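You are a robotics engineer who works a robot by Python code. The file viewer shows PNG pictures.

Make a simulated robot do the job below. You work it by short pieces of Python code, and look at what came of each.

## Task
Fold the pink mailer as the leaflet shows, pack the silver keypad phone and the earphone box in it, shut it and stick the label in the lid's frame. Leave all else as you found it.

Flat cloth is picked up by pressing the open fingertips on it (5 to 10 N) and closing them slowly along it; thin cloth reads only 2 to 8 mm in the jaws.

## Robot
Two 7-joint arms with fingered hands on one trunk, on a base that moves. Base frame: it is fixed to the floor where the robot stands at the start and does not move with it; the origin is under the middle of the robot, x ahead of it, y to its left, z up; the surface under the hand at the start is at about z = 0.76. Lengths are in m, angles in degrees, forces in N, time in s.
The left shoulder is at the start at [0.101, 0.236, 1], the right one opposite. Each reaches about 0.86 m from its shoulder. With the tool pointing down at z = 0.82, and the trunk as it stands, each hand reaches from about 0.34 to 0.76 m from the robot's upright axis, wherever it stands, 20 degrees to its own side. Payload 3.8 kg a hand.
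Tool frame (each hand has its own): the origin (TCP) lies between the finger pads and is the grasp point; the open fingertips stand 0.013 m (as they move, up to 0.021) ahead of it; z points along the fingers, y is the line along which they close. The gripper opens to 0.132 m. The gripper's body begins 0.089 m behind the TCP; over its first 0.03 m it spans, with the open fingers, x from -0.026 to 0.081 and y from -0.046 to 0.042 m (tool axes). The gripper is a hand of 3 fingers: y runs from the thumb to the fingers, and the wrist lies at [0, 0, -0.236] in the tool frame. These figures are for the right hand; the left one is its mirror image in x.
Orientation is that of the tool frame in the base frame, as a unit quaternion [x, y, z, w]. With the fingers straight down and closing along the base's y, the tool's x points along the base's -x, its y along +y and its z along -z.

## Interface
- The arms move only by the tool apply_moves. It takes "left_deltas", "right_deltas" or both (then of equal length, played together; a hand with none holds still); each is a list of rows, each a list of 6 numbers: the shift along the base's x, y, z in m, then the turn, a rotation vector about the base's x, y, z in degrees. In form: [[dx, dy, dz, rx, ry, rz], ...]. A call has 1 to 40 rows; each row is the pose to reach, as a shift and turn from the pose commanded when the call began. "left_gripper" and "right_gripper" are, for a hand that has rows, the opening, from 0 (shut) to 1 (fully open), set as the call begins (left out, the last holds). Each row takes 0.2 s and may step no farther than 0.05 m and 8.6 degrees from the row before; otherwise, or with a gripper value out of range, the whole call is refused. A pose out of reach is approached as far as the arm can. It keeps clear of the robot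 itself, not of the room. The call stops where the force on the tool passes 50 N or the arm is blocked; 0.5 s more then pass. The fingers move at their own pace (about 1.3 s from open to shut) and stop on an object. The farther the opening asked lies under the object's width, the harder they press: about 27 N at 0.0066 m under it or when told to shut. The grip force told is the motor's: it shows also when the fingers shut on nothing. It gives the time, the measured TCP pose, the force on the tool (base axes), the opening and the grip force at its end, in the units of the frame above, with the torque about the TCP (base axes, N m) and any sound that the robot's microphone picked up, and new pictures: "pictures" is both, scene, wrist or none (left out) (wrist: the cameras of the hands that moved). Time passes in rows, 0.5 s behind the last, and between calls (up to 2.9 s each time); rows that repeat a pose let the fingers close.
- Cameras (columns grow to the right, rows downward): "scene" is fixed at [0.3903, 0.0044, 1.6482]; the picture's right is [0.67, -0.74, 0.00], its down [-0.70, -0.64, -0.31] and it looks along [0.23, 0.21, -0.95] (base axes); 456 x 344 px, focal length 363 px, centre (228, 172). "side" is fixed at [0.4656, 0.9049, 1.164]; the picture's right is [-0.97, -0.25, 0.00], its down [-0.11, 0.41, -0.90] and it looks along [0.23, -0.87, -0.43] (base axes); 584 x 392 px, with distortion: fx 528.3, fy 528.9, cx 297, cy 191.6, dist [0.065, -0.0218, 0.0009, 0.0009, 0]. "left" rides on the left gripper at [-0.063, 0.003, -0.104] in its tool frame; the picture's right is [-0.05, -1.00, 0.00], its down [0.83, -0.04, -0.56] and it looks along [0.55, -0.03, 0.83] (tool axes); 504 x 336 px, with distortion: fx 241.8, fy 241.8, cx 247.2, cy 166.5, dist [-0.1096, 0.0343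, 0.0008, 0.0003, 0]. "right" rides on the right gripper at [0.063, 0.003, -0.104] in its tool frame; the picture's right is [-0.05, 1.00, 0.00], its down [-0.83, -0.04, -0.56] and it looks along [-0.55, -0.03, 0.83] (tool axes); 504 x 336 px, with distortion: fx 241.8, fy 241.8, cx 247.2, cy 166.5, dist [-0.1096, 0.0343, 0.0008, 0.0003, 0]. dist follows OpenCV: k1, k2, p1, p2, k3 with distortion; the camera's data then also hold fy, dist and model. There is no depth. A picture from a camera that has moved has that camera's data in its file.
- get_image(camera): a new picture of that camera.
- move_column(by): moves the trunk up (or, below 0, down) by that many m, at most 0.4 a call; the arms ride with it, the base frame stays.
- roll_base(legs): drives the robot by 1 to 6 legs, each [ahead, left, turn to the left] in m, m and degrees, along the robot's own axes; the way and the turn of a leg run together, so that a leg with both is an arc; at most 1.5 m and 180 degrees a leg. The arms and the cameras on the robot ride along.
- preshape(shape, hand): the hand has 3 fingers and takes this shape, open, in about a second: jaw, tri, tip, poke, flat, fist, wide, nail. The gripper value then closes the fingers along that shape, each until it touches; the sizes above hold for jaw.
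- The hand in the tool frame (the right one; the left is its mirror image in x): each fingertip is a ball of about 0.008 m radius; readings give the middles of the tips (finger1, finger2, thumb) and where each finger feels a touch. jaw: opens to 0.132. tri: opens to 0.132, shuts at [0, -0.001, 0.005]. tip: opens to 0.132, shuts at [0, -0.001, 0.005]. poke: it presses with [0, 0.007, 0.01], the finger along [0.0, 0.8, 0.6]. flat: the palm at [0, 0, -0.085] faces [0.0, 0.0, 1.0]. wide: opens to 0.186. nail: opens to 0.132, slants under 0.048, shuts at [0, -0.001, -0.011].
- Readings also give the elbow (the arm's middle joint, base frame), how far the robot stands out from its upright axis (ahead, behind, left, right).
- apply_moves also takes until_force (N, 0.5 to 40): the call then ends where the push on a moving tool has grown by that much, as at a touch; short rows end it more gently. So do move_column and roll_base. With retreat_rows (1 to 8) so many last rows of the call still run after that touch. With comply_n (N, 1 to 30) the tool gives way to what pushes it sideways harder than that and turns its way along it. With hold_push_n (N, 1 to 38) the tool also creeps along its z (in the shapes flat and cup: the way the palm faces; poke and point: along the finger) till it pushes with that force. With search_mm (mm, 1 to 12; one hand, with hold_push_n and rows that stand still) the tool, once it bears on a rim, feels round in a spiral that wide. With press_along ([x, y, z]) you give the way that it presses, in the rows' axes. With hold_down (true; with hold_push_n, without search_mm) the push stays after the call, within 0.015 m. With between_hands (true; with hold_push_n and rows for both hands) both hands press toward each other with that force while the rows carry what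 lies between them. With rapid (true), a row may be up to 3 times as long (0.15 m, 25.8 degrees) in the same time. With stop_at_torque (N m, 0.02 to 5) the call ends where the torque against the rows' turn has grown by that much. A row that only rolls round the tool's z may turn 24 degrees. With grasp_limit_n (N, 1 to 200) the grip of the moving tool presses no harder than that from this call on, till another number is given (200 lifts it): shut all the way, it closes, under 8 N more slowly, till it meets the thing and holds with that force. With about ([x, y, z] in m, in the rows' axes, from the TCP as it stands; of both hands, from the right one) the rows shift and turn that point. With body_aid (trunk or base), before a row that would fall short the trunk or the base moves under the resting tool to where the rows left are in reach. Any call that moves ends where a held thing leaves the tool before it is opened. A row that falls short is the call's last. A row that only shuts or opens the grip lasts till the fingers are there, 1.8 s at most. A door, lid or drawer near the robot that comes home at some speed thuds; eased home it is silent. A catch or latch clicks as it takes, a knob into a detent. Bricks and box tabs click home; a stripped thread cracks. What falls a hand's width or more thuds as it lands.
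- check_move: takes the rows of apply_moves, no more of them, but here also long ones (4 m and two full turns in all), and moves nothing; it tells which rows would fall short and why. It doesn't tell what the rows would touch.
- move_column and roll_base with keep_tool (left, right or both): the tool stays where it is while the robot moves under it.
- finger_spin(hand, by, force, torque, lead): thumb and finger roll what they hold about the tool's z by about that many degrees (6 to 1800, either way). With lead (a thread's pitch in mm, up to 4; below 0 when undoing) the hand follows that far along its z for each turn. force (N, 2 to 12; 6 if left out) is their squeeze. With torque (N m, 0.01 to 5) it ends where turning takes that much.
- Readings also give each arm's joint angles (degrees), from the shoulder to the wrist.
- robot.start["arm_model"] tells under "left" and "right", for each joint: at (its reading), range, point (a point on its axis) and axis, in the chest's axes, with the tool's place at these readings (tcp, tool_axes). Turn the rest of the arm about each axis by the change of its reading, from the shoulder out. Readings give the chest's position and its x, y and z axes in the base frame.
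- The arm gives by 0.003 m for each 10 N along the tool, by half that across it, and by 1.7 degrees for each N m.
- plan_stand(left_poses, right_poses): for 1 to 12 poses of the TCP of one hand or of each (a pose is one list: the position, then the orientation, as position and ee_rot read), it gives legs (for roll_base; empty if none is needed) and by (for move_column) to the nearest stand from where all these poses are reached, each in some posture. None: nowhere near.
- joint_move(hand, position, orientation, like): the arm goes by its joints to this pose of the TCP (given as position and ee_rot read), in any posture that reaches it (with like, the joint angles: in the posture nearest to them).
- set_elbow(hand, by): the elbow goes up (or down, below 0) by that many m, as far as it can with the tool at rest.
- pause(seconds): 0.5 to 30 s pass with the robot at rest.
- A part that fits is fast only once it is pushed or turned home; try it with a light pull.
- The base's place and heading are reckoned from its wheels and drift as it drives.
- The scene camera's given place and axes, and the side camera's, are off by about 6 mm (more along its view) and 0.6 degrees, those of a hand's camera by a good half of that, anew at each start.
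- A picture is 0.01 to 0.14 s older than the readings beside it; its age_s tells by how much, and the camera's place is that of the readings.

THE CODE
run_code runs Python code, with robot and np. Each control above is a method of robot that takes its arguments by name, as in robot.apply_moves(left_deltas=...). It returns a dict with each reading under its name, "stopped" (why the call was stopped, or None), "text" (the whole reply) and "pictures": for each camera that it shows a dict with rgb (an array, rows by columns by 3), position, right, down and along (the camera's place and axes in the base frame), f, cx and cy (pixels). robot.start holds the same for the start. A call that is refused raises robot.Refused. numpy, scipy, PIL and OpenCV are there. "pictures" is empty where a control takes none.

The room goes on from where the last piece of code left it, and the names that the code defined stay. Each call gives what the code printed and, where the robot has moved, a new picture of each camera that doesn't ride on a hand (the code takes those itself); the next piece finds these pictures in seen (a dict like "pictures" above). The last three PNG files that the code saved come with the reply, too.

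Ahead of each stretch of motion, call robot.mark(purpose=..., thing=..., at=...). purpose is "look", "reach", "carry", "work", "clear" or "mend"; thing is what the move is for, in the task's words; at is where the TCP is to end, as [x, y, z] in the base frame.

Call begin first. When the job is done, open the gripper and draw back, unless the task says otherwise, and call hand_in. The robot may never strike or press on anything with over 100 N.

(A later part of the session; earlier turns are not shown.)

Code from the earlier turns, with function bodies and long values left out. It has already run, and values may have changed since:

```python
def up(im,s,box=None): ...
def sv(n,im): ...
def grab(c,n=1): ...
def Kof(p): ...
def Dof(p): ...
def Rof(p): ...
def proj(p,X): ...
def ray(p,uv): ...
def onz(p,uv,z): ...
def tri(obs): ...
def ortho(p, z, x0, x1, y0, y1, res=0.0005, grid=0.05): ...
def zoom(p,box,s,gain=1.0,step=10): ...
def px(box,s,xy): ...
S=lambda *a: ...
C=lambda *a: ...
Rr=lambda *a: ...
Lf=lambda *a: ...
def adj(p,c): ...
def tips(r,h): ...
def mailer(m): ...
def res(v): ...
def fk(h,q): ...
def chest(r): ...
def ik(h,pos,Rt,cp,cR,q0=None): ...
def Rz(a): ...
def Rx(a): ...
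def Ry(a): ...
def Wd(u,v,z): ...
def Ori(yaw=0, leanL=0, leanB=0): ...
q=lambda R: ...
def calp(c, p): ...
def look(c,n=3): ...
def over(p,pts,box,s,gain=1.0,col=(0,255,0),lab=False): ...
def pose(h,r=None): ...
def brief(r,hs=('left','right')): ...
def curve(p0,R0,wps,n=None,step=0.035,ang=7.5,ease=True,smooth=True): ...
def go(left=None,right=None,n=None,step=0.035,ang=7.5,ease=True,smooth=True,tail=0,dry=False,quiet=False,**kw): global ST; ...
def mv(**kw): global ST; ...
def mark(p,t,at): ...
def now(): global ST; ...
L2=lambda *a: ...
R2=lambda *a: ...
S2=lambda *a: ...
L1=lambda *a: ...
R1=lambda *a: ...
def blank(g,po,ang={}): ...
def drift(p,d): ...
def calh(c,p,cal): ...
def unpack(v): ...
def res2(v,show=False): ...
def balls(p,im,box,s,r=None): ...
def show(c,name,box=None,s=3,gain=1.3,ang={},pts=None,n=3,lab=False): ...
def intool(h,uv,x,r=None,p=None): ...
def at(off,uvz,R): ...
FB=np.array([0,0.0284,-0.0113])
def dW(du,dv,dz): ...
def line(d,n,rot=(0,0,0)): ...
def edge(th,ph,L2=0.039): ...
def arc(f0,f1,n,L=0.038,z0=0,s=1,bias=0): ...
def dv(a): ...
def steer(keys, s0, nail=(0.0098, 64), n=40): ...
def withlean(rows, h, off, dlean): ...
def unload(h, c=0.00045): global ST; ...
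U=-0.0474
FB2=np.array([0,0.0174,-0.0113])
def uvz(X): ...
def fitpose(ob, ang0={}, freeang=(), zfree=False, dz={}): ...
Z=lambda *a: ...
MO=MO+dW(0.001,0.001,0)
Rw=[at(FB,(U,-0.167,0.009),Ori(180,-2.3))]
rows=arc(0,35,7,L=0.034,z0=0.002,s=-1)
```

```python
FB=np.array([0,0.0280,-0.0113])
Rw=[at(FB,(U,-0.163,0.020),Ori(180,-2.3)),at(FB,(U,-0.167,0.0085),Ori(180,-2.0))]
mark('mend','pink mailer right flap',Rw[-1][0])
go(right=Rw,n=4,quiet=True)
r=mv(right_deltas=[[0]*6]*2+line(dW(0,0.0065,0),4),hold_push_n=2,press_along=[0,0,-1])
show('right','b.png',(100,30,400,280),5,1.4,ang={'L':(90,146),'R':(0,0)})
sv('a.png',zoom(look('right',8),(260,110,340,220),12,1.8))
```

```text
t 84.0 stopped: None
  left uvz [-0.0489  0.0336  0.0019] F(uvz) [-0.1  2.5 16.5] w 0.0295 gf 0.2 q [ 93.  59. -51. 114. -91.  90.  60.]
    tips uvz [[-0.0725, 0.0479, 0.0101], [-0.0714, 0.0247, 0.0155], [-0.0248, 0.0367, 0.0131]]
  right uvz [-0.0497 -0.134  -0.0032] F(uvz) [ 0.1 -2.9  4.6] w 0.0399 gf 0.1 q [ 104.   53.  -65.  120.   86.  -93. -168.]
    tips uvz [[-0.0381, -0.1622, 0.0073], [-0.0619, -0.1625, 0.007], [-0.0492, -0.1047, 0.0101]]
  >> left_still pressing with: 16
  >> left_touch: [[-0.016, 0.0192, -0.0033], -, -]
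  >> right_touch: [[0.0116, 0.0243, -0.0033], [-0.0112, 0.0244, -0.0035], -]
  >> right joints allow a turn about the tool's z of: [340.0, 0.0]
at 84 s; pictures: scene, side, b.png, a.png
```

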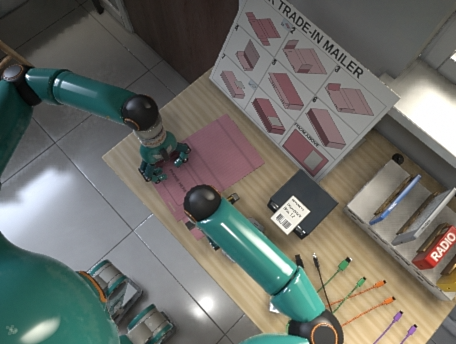

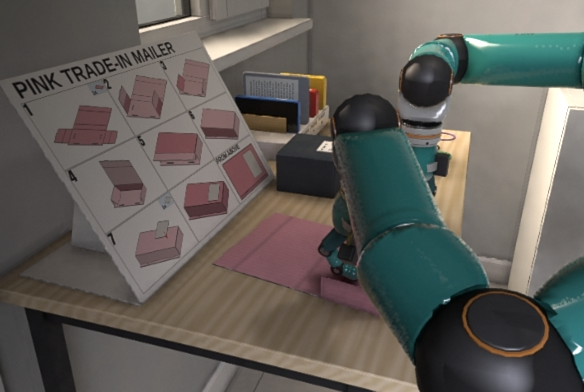

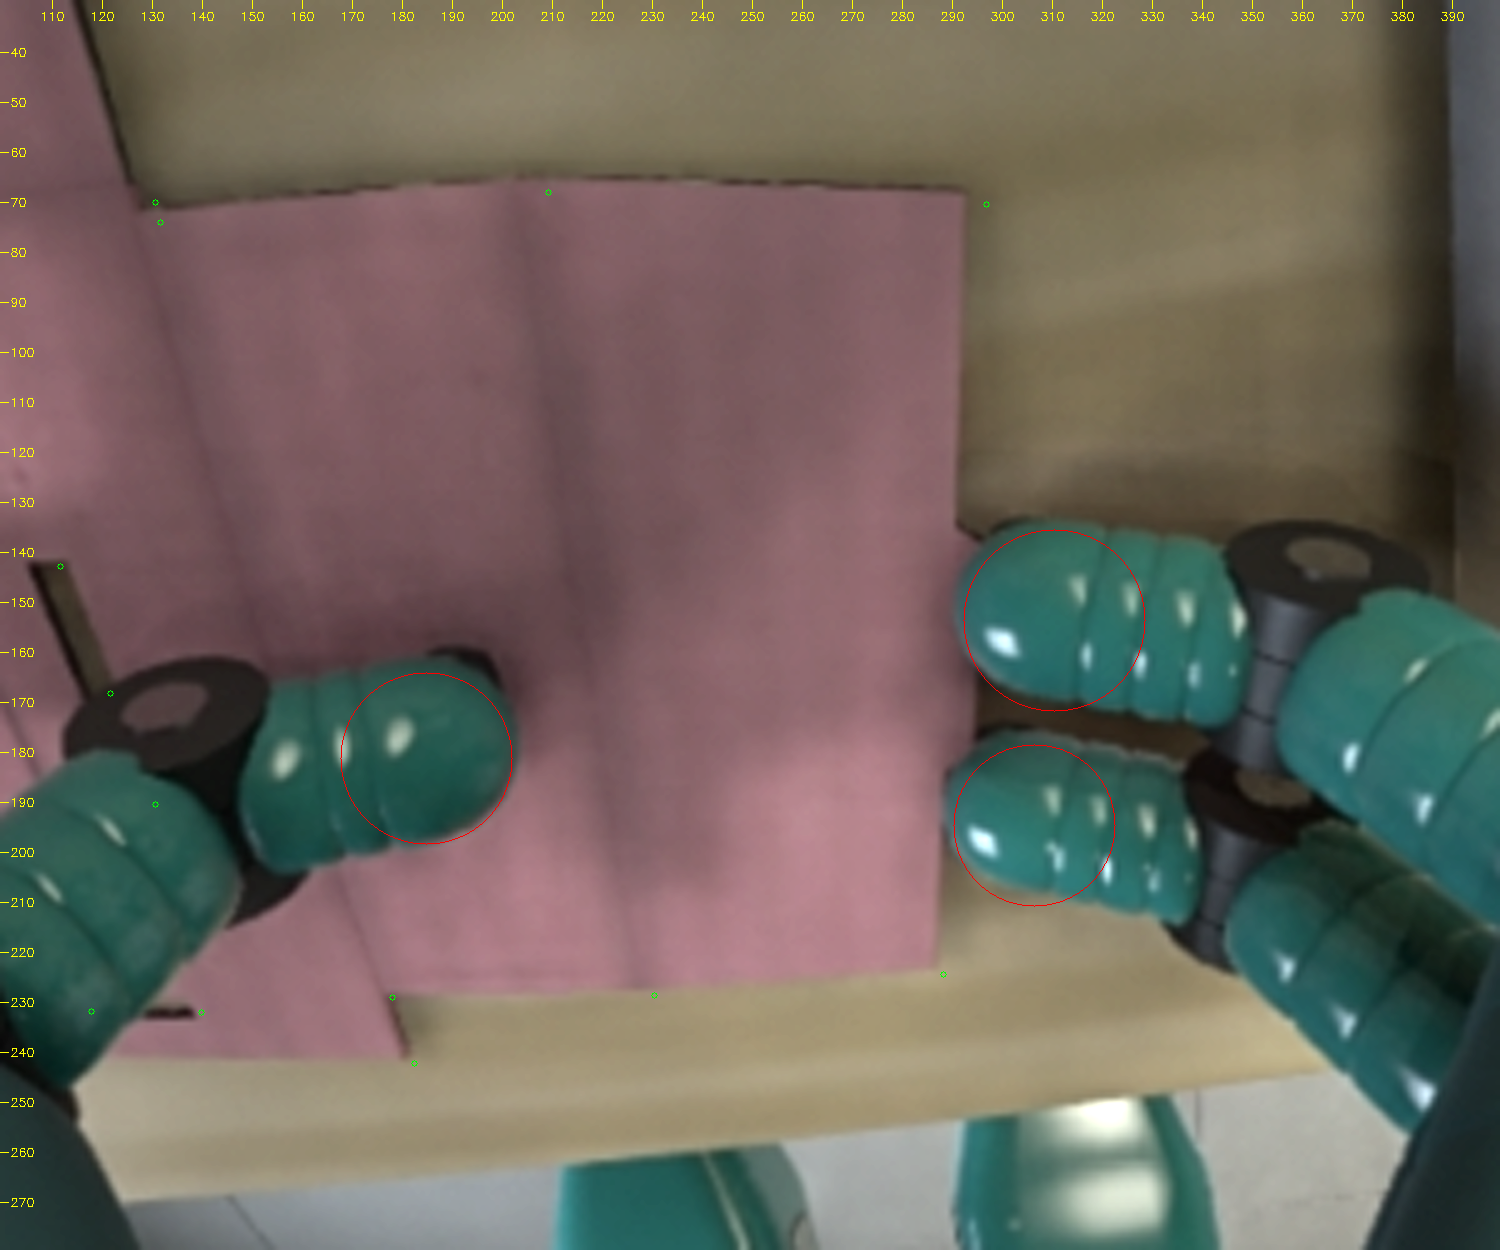

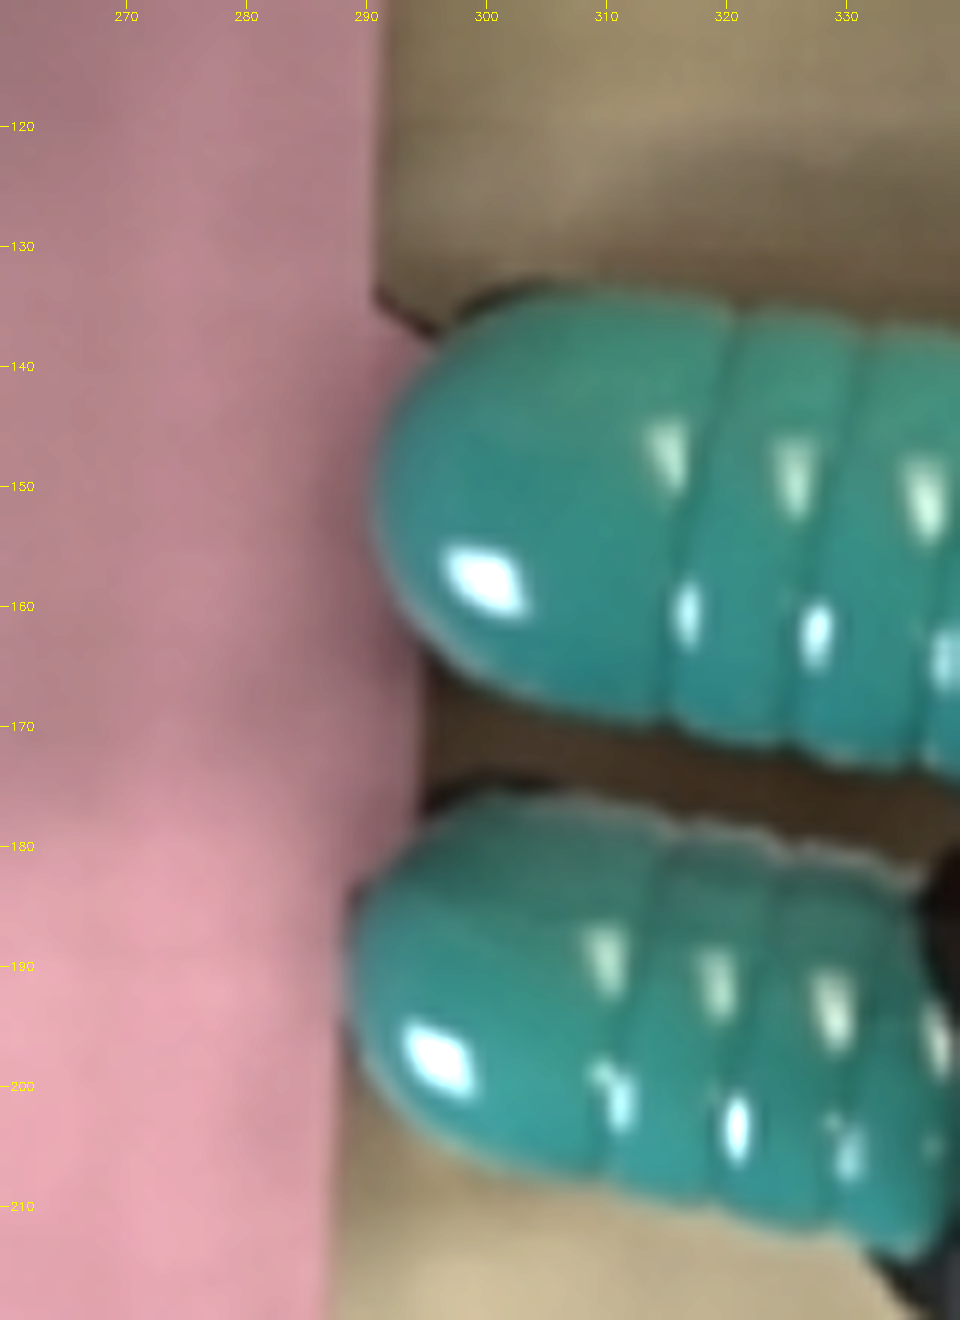

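```python
rows=[[float(x) for x in dW(0,v,z)]+[0,0,0] for v,z in [(0.001,0),(0.0016,0.0005),(0.0017,0.0015),(0.0018,0.003),(0.002,0.005),(0.0025,0.008),(0.0032,0.011)]]
mark('work','pink mailer right flap',pose('right')[0]+rows[-1][:3])
mv(right_deltas=rows+[rows[-1]]*2)
show('right','b.png',(100,30,400,280),5,1.4,ang={'L':(90,146),'R':(0,15)})
```

```text
t 86.3 stopped: None
  left uvz [-0.0489  0.0336  0.0019] F(uvz) [-0.2  4.5 16. ] w 0.0295 gf 0.1 q [ 93.  60. -51. 114. -91.  90.  60.]
    tips uvz [[-0.0725, 0.0479, 0.0101], [-0.0714, 0.0247, 0.0155], [-0.0248, 0.0367, 0.0131]]
  right uvz [-0.0486 -0.1333  0.0049] F(uvz) [ 1.  -7.7  1. ] w 0.0409 gf 0.0 q [ 105.   53.  -64.  120.   87.  -94. -167.]
    tips uvz [[-0.0366, -0.1625, 0.0153], [-0.0612, -0.1624, 0.0152], [-0.0481, -0.104, 0.0181]]
  >> left_mean force: [0.2, 4.44, 16.09]
  >> left_still pressing with: 16
  >> left_touch: [[-0.016, 0.0191, -0.0032], -, -]
  >> right_mean force: [-1.06, -6.08, 0.15]
  >> right_touch: [[0.0076, 0.0244, -0.0033], [-0.0081, 0.0249, -0.0035], -]
  >> right joints allow a turn about the tool's z of: [340.0, 0.0]
at 86 s; pictures: scene, side, b.png
```

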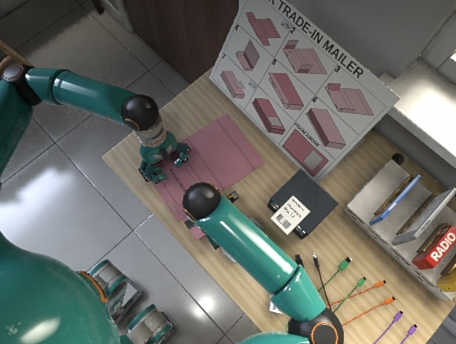

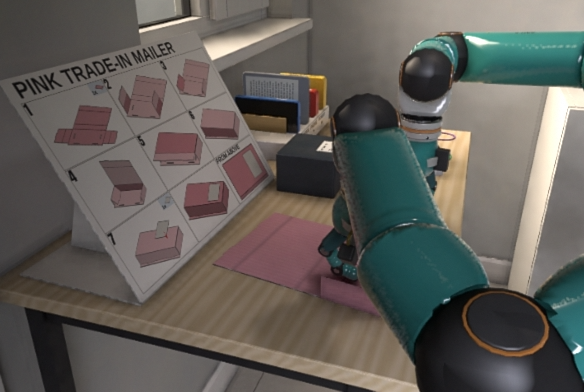

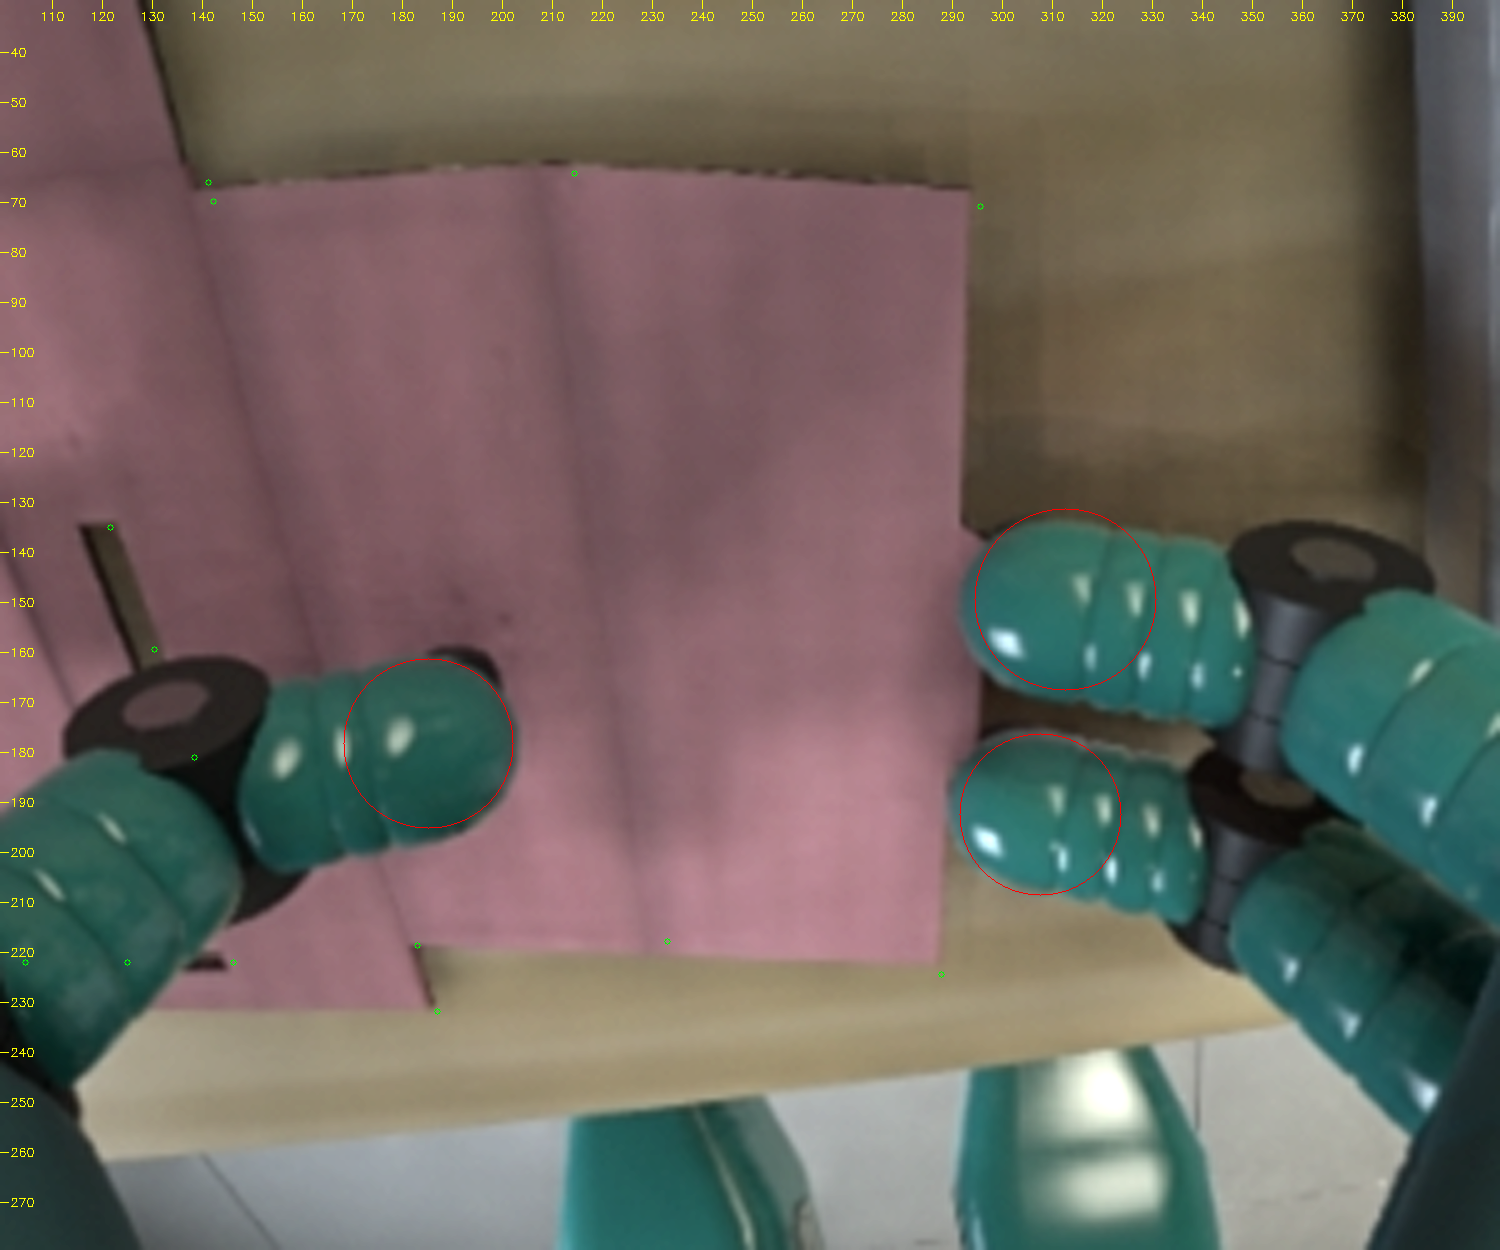

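```python
def arcs(f0,fs,L,s=1):
    a=np.radians(f0); return [[float(x) for x in dW(0,s*L*(np.cos(f)-np.cos(a)),L*(np.sin(f)-np.sin(a)))]+[0,0,0] for f in np.radians(fs)]
rows=arcs(13,[16,20,25,30,36,42,49,56,64,72,80,88,96,104,110,114],0.0335,-1)
mark('work','pink mailer right flap',pose('right')[0]+rows[-1][:3])
mv(right_deltas=rows+[rows[-1]])
show('right','b.png',(100,30,400,280),5,1.4,ang={'L':(90,146),'R':(0,112)})
```

```text
t 89.9 stopped: None
  left uvz [-0.0488  0.0335  0.0019] F(uvz) [ 0.2  2.7 15.9] w 0.0296 gf 0.0 q [ 93.  59. -51. 114. -91.  90.  60.]
    tips uvz [[-0.0724, 0.0479, 0.0101], [-0.0713, 0.0246, 0.0155], [-0.0247, 0.0366, 0.0131]]
  right uvz [-0.0499 -0.0829  0.0324] F(uvz) [-2.3  1.3  6.8] w 0.0391 gf 0.0 q [ 111.   45.  -64.  112.   88.  -97. -166.]
    tips uvz [[-0.0388, -0.1107, 0.0423], [-0.0619, -0.1104, 0.0426], [-0.0493, -0.0536, 0.0456]]
  >> left_still pressing with: 16
  >> left_touch: [[-0.0153, 0.0181, -0.0031], -, -]
  >> right_touch: [[0.0109, 0.0242, -0.0035], [-0.0065, 0.0249, -0.0032], -]
  >> right joints allow a turn about the tool's z of: [340.0, 0.0]
at 90 s; pictures: scene, side, b.png
```

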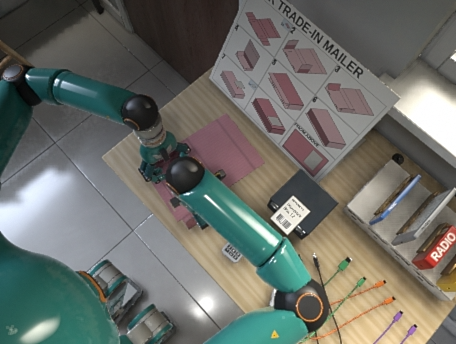

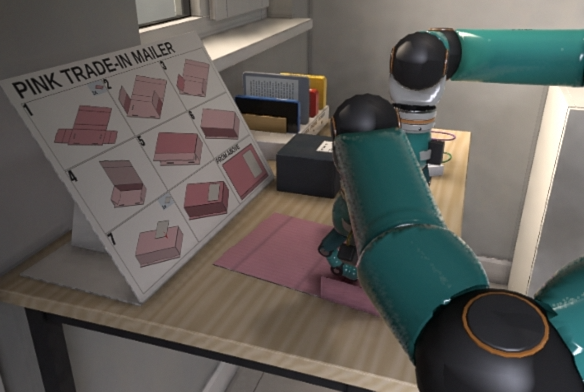

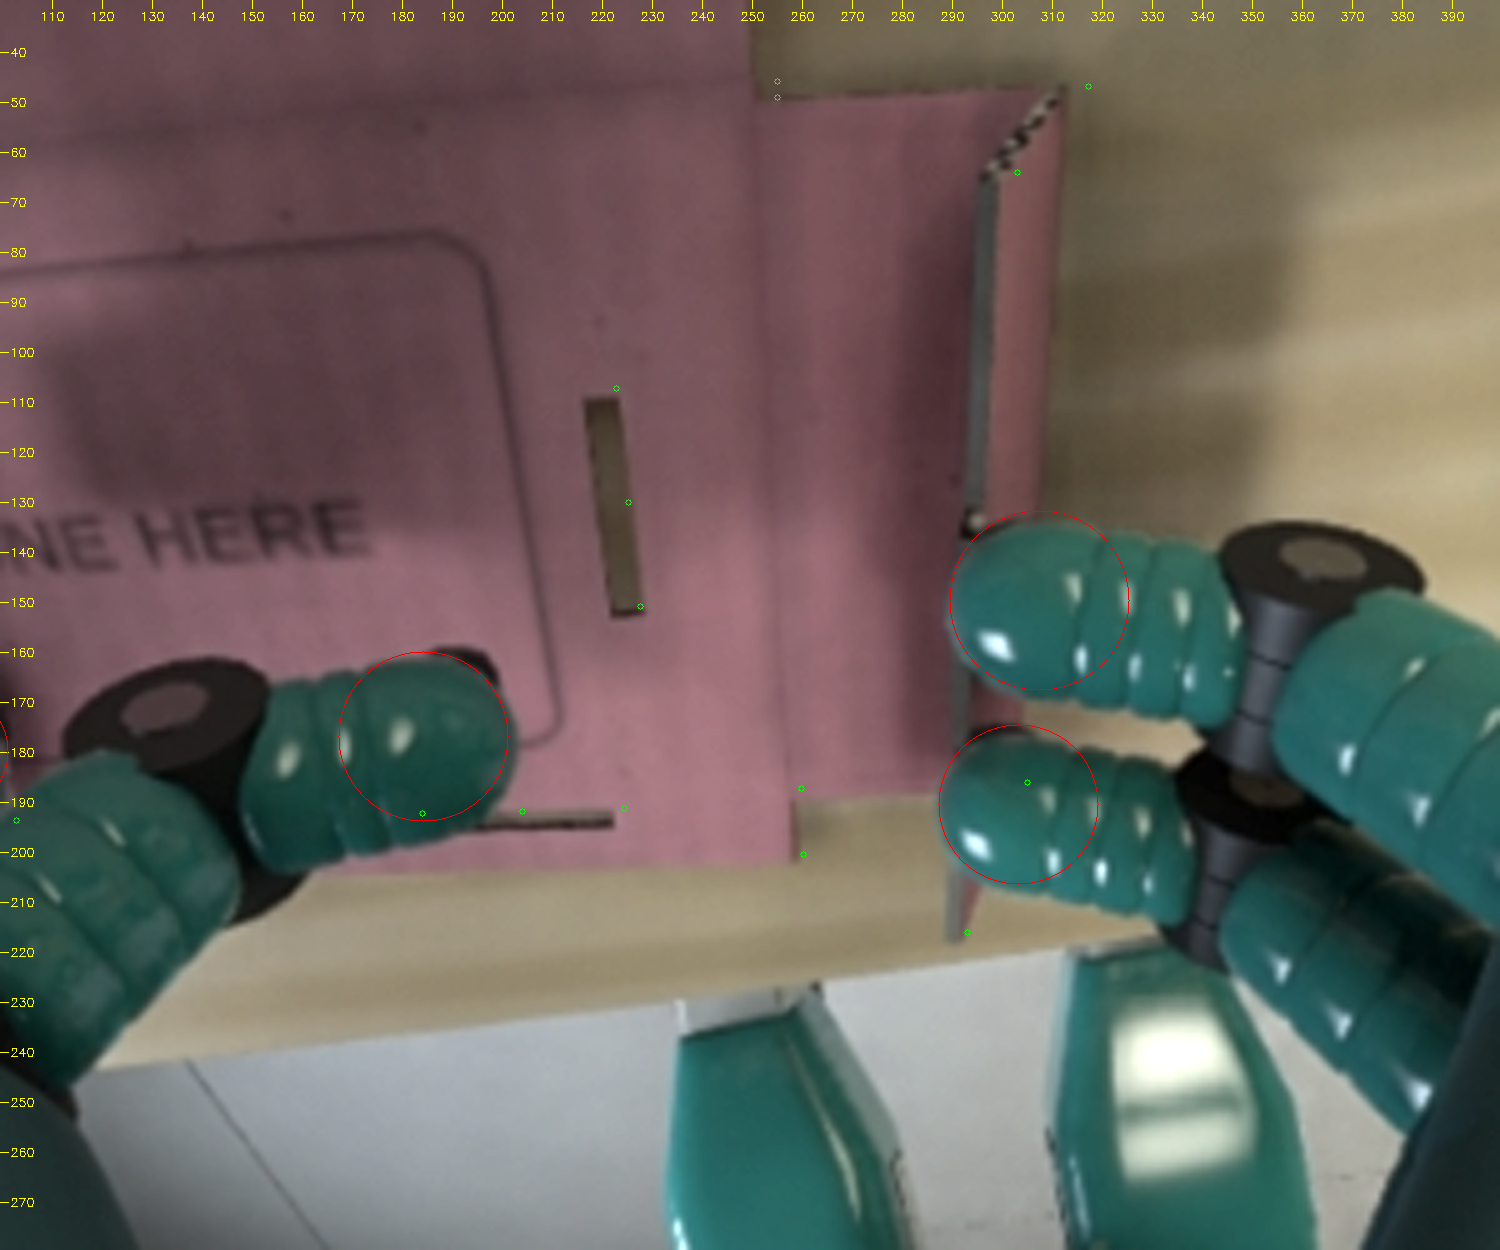

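```python
MO=MO+dW(0,0.0015,0)
rows=arcs(114,[122,130,138,145,150],0.0335,-1)
rows=[[float(x) for x in np.array(q)+np.r_[dW(0,-0.0004*(i+1),0),0,0,0]] for i,q in enumerate(rows)]
mark('work','pink mailer right flap',pose('right')[0]+rows[-1][:3])
mv(right_deltas=rows)
show('right','a.png',(100,30,400,280),4,1.4,ang={'L':(90,146),'R':(0,150)})
unload('right')
Rw=[at(FB,(U,-0.112,0.030),Ori(180,-3)),at(FB,(U,-0.128,0.026),Ori(180,-3)),at(FB,(U,-0.133,0.016),Ori(180,-3)),at(FB,(U,-0.130,0.0085),Ori(180,-3))]
mark('reach','pink mailer right wall',Rw[-1][0])
go(right=Rw,step=0.011,quiet=True)
mark('work','pink mailer right wall',Rw[-1][0]+dW(0,0.006,-0.001))
r=mv(right_deltas=[[0]*6]*2+line(dW(0,0.0075,0),4),hold_push_n=2,press_along=[0,0,-1])
show('right','b.png',(100,30,400,280),5,1.4,ang={'L':(90,146),'R':(0,110)})
```

```text
t 91.4 stopped: None
  left uvz [-0.0486  0.032   0.0018] F(uvz) [ 0.8  3.9 15.7] w 0.0295 gf 0.0 q [ 93.  59. -51. 114. -91.  90.  60.]
    tips uvz [[-0.0729, 0.0455, 0.0099], [-0.071, 0.023, 0.0154], [-0.0245, 0.0351, 0.013]]
  right uvz [-0.0487 -0.071   0.0154] F(uvz) [ 0.2 -0.5  1.3] w 0.043 gf 0.1 q [ 110.   42.  -65.  110.   86.  -96. -166.]
    tips uvz [[-0.0367, -0.0997, 0.0254], [-0.061, -0.1005, 0.0243], [-0.0483, -0.0417, 0.0286]]
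  >> left_still pressing with: 16
  >> left_touch: [[-0.0158, 0.0189, -0.0031], -, -]
  >> right_touch: [-, [-0.0143, 0.0268, -0.0005], -]
  >> right joints allow a turn about the tool's z of: [340.0, 0.0]
t 94.9 stopped: None
  left uvz [-0.049   0.032   0.0018] F(uvz) [-0.   3.3 16.5] w 0.0294 gf 0.0 q [ 93.  59. -51. 114. -91.  90.  60.]
    tips uvz [[-0.0716, 0.0463, 0.0101], [-0.0714, 0.023, 0.0154], [-0.0249, 0.0351, 0.013]]
  right uvz [-0.0469 -0.0962 -0.0027] F(uvz) [-0.5 -4.1  2.6] w 0.0418 gf 0.0 q [ 106.   47.  -65.  114.   84.  -94. -167.]
    tips uvz [[-0.0351, -0.1267, 0.0056], [-0.0587, -0.1264, 0.0071], [-0.0464, -0.0671, 0.011]]
  >> left_still pressing with: 16
  >> left_touch: [[-0.015, 0.0187, -0.0029], -, -]
  >> right_touch: [[0.0115, 0.0233, -0.0051], [-0.0108, 0.0242, -0.0058], -]
  >> right joints allow a turn about the tool's z of: [340.0, 0.0]
at 95 s; pictures: scene, side, a.png, b.png
```

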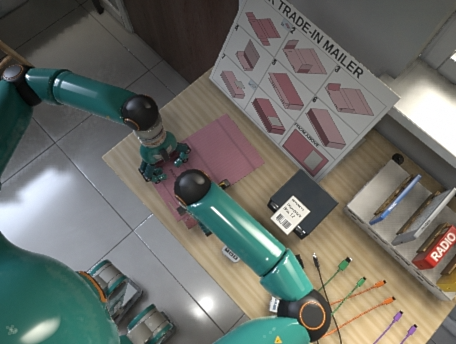

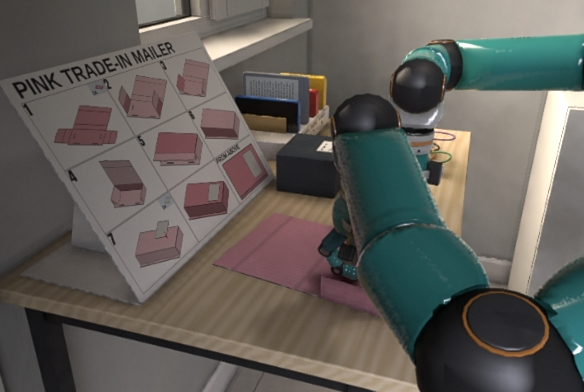

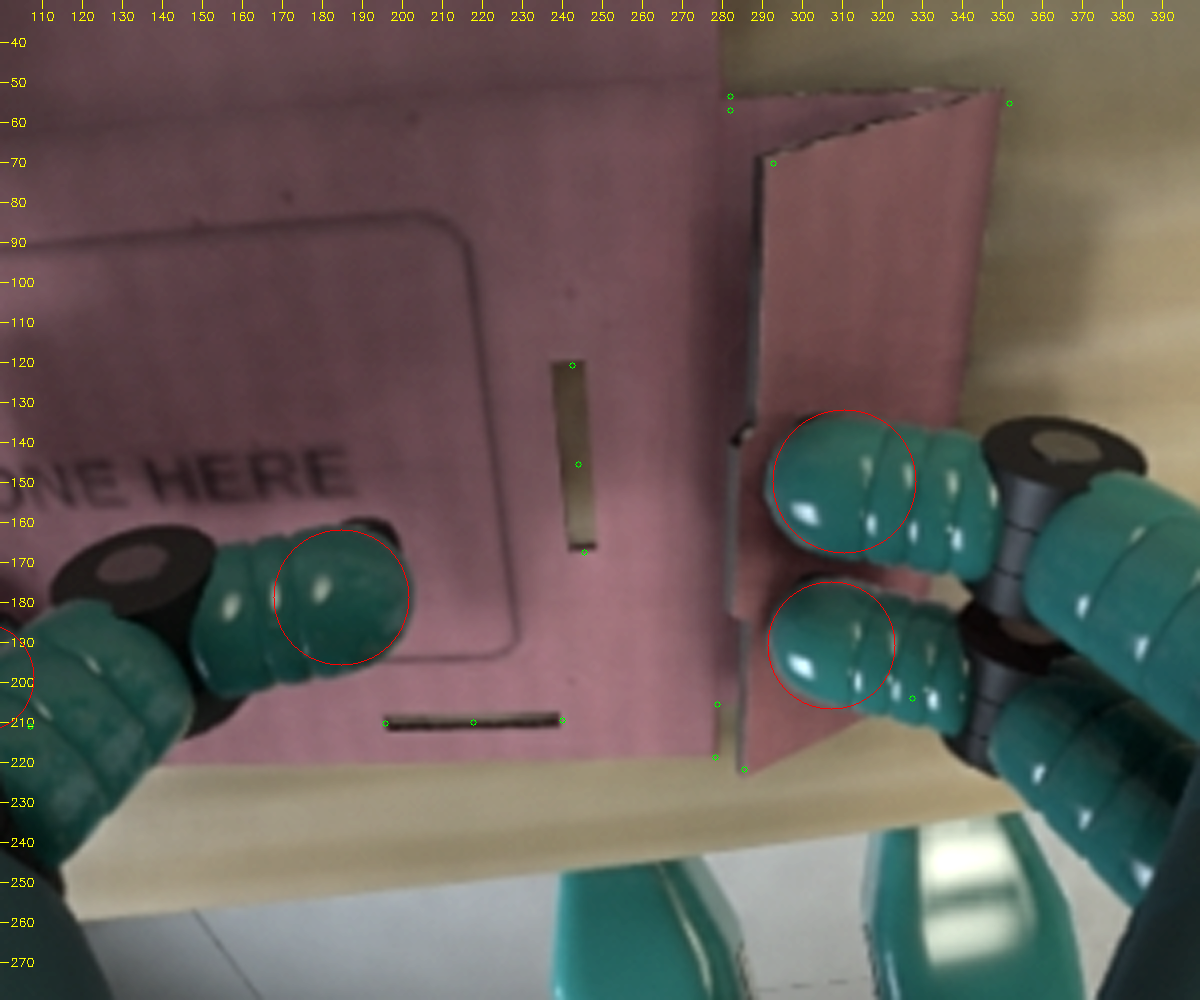

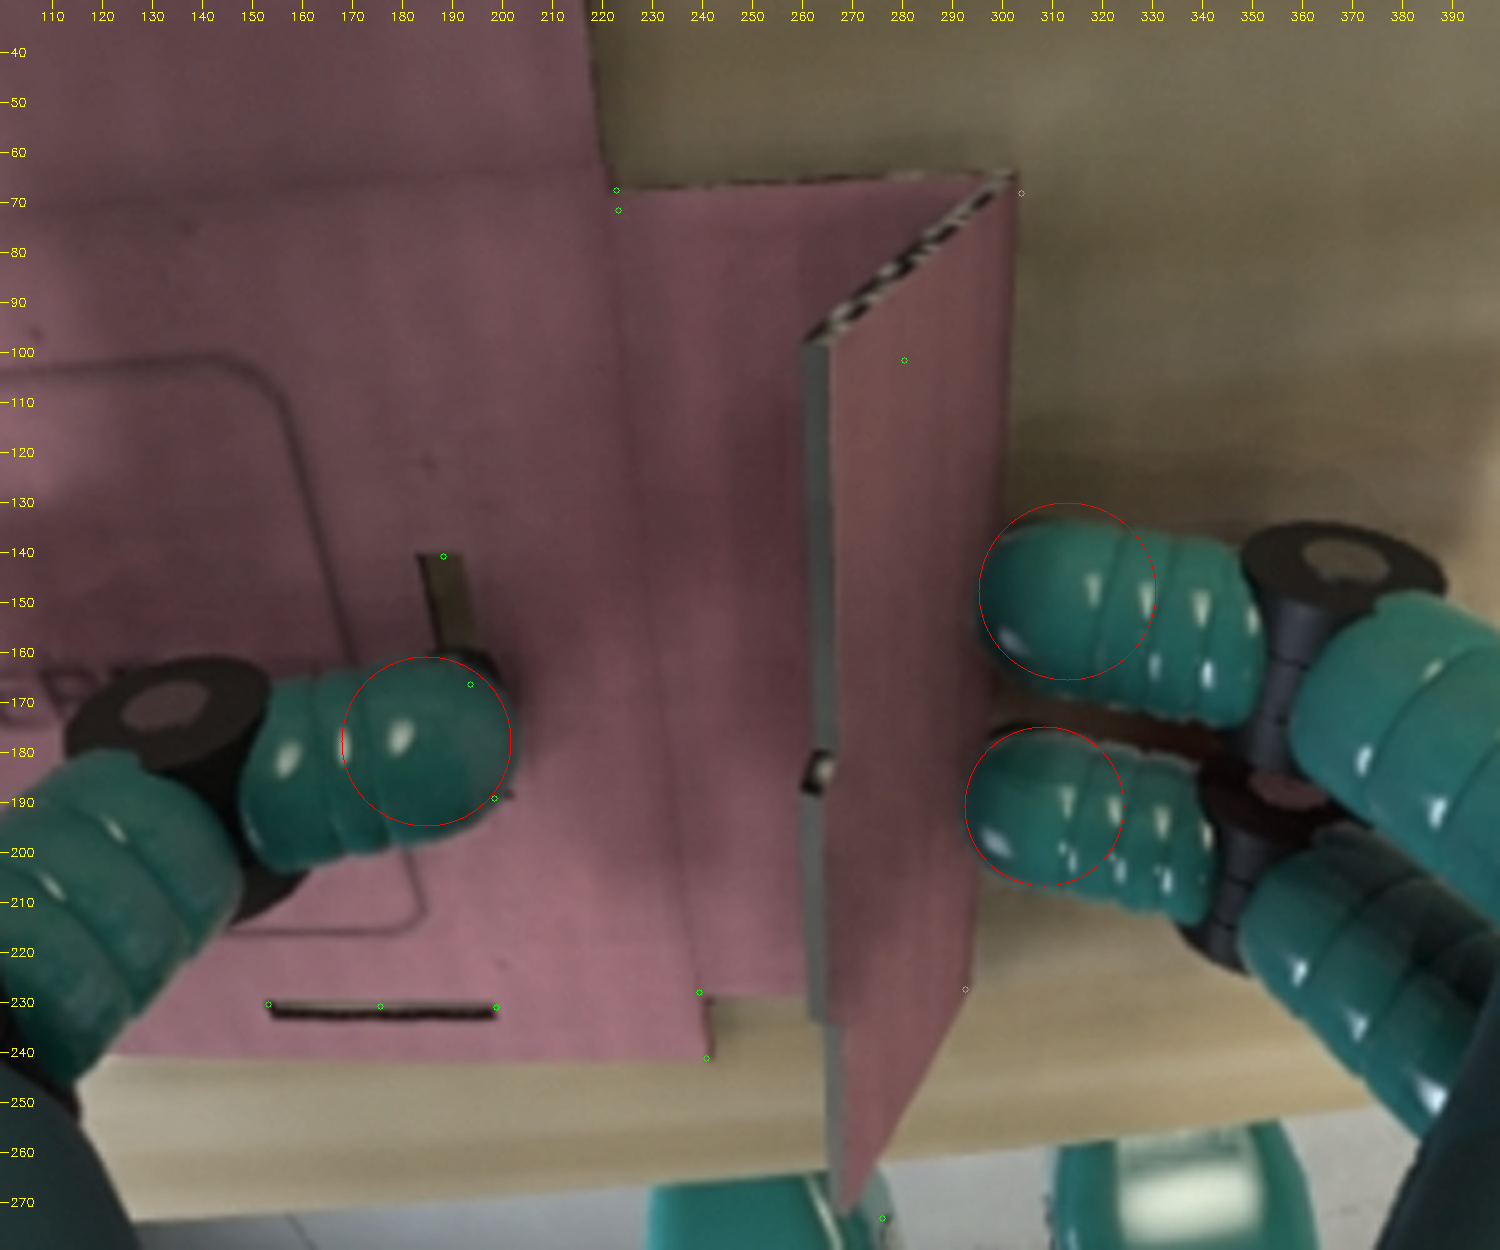

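```python
pre=[(0.0008,0.0003),(0.0012,0.0015)]
rows=[[float(x) for x in dW(0,v,z)]+[0,0,0] for v,z in pre]
rows+=[[float(x) for x in np.array(q)+np.array(rows[1])] for q in arcs(0,[3,7,12,18,25,33,41,50,59,68,77,85,91],0.0292,-1)]
rows=withlean(rows,'right',[0,0.024,-0.003],-6)
print(robot.check_move(right_deltas=rows)['text'])
mark('work','pink mailer right wall',pose('right')[0]+rows[-1][:3])
mv(right_deltas=rows+[rows[-1]])
show('right','b.png',(100,30,400,280),5,1.4,ang={'L':(90,146),'R':(91,108)})
```

```text
every row is in reach
right fingertips at the last pose, as now bent (base frame): [[0.51, 0.19, 0.797], [0.487, 0.196, 0.797], [0.511, 0.249, 0.807]]
t 98.3 stopped: None
  left uvz [-0.049   0.0321  0.0019] F(uvz) [-0.9  2.9 16.4] w 0.0294 gf 0.1 q [ 93.  59. -51. 114. -91.  90.  60.]
    tips uvz [[-0.0716, 0.0464, 0.0102], [-0.0715, 0.0231, 0.0155], [-0.0249, 0.0352, 0.0131]]
  right uvz [-0.0483 -0.0632  0.032 ] F(uvz) [-0.1 -0.7  6. ] w 0.0385 gf 0.1 q [ 108.   45.  -61.  113.   85.  -92. -167.]
    tips uvz [[-0.036, -0.092, 0.0382], [-0.0599, -0.0925, 0.0388], [-0.0481, -0.0358, 0.0489]]
  >> left_still pressing with: 16
  >> left_touch: [[-0.0162, 0.0186, -0.0027], -, -]
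  >> right_touch: [[0.0064, 0.0236, -0.0028], -, -]
  >> right joints allow a turn about the tool's z of: [340.0, 0.0]
at 98 s; pictures: scene, side, b.png
```

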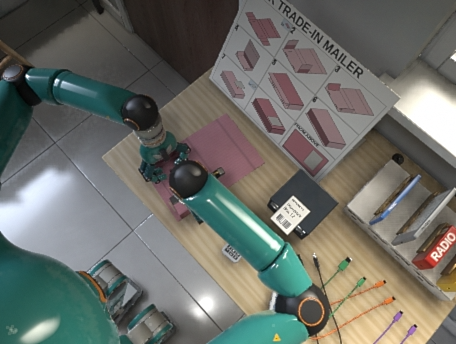

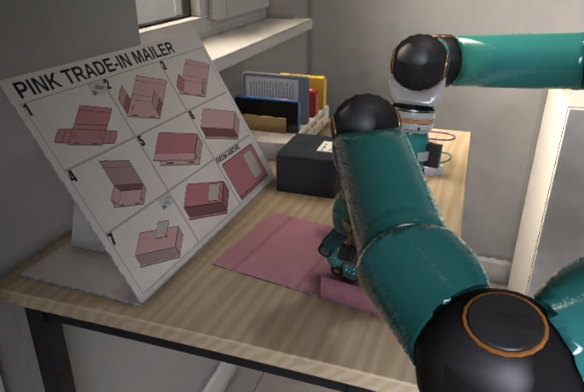

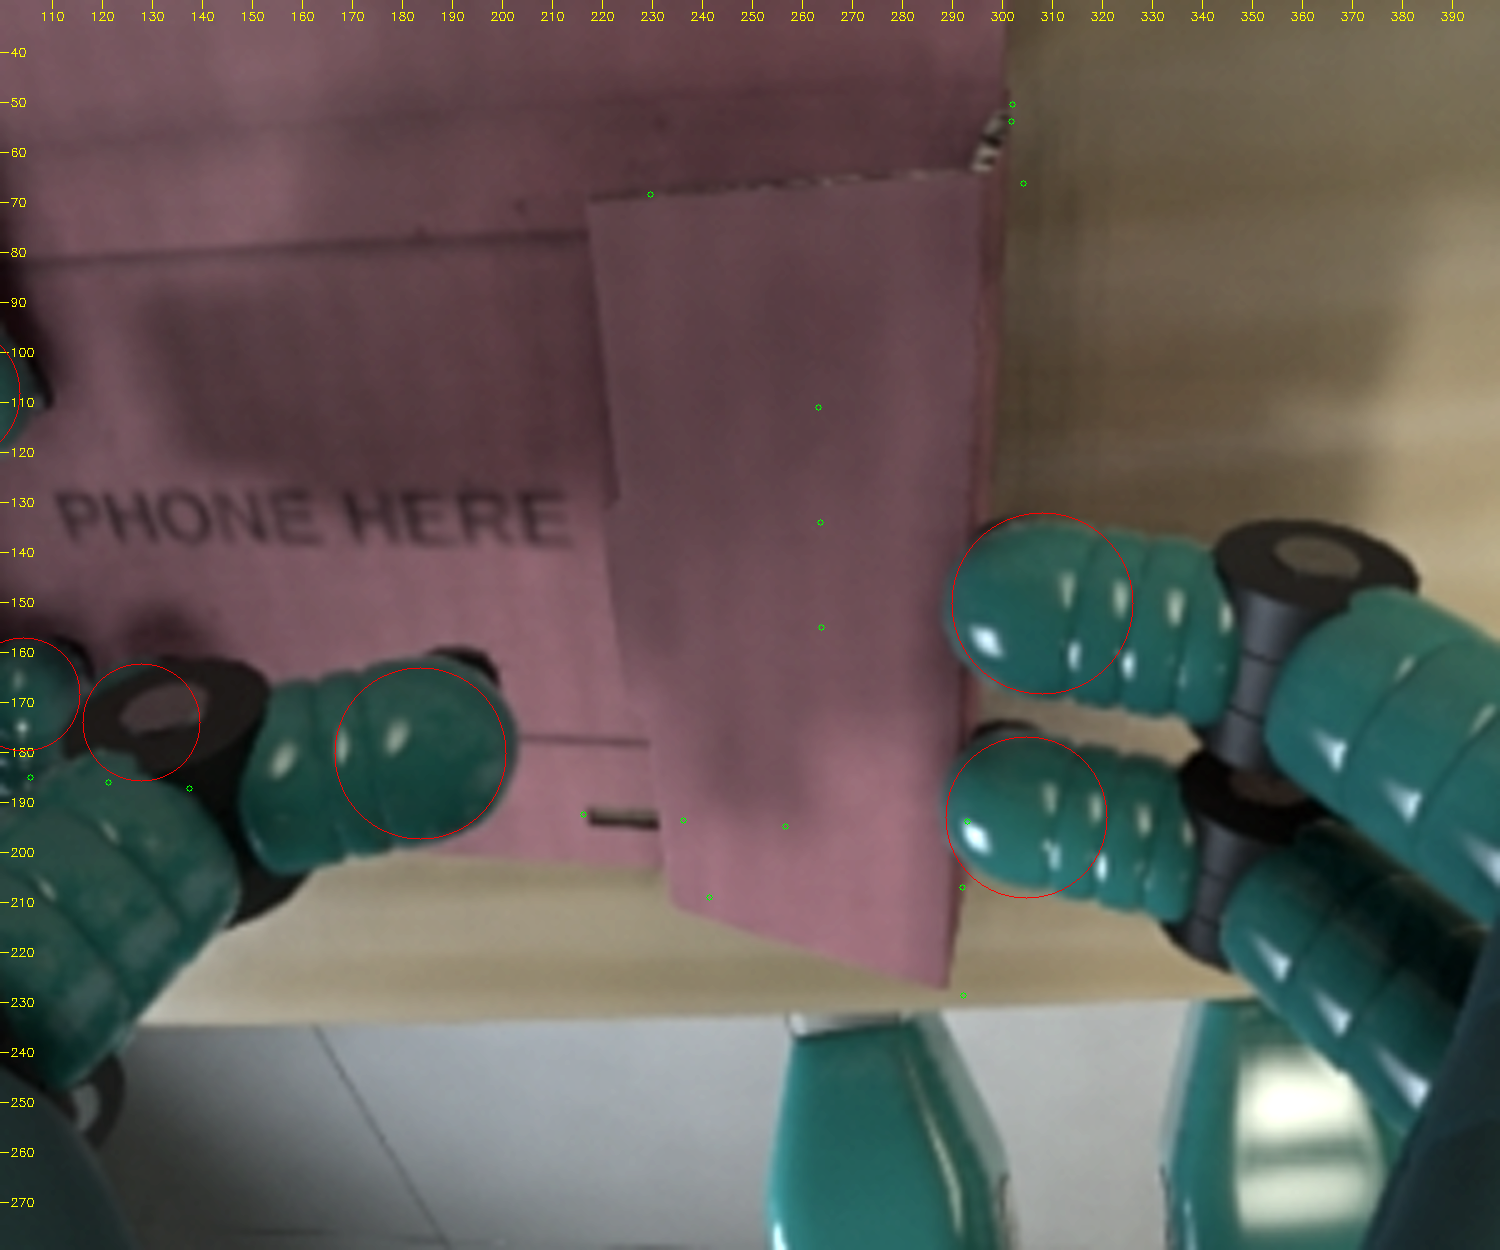

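```python
unload('right')
O=lambda l:Ori(180,-l)
Rw=[at(FB,(U,-0.096,0.045),O(10)),at(FB,(U,-0.114,0.042),O(12)),at(FB,(U,-0.121,0.029),O(13)),at(FB,(U,-0.115,0.020),O(14)),at(FB,(U,-0.104,0.024),O(14)),at(FB,(U,-0.0945,0.0275),O(14))]
go(right=Rw,dry=True,step=0.01)
mark('work','pink mailer right wall',Rw[-1][0])
go(right=Rw,step=0.011)
show('right','a.png',(100,30,400,280),4,1.4,ang={'L':(90,146),'R':(98,105)})
Rw=[at(FB2,(U,-0.094,0.027),O(12)),at(FB2,(U,-0.094,0.0225),O(4))]
mark('work','pink mailer right inner flap',Wd(U,-0.083,0.012))
go(right=Rw,n=6,right_gripper=0.018/0.132,grasp_limit_n=8)
show('right','b.png',(100,30,400,280),4,1.4,ang={'L':(90,146),'R':(100,125)})
```

```text
10 every row is in reach
right fingertips at the last pose, as now bent (base frame): [[0.511, 0.191, 0.789], [0.487, 0.195, 0.788], [0.512, 0.246, 0.803]]
t 100.7 stopped: None
  left uvz [-0.0486  0.032   0.0019] F(uvz) [ 0.7  2.9 16. ] w 0.0296 gf 0.0 q [ 93.  59. -51. 114. -91.  90.  60.]
    tips uvz [[-0.073, 0.0459, 0.0099], [-0.071, 0.023, 0.0155], [-0.0245, 0.0351, 0.0131]]
  right uvz [-0.0465 -0.0661  0.0232] F(uvz) [ 0.6 -1.2 -0.4] w 0.0403 gf 0.1 q [ 104.   48.  -59.  116.   83.  -87. -168.]
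    tips uvz [[-0.0351, -0.0962, 0.0269], [-0.0587, -0.0966, 0.0266], [-0.0468, -0.0415, 0.041]]
  >> left_still pressing with: 16
  >> left_touch: [[-0.0166, 0.0194, -0.0036], -, -]
  >> right_touch: [[0.0111, 0.0202, -0.0083], [-0.0116, 0.0216, -0.0091], -]
  >> right joints allow a turn about the tool's z of: [340.0, 0.0]
t 102.4 stopped: None
  left uvz [-0.0488  0.032   0.0019] F(uvz) [-0.8  2.5 16.6] w 0.0295 gf 0.1 q [ 93.  59. -51. 114. -91.  90.  60.]
    tips uvz [[-0.0721, 0.0467, 0.0101], [-0.0713, 0.0231, 0.0155], [-0.0247, 0.0351, 0.0131]]
  right uvz [-0.0468 -0.0742  0.013 ] F(uvz) [-0.8 -2.2  0.3] w 0.032 gf 8.4 q [ 108.   44.  -64.  112.   85.  -95. -167.]
    tips uvz [[-0.0344, -0.099, 0.0242], [-0.059, -0.0985, 0.0236], [-0.0467, -0.0502, 0.0269]]
  >> left_still pressing with: 16
  >> left_touch: [[-0.0157, 0.0186, -0.0025], -, -]
  >> right_touch: [[0.0113, 0.0169, -0.0118], [-0.0123, 0.0186, -0.0127], [0.0032, -0.0179, -0.0041]]
  >> right joints allow a turn about the tool's z of: [340.0, 0.0]
at 102 s; pictures: scene, side, a.png, b.png
```

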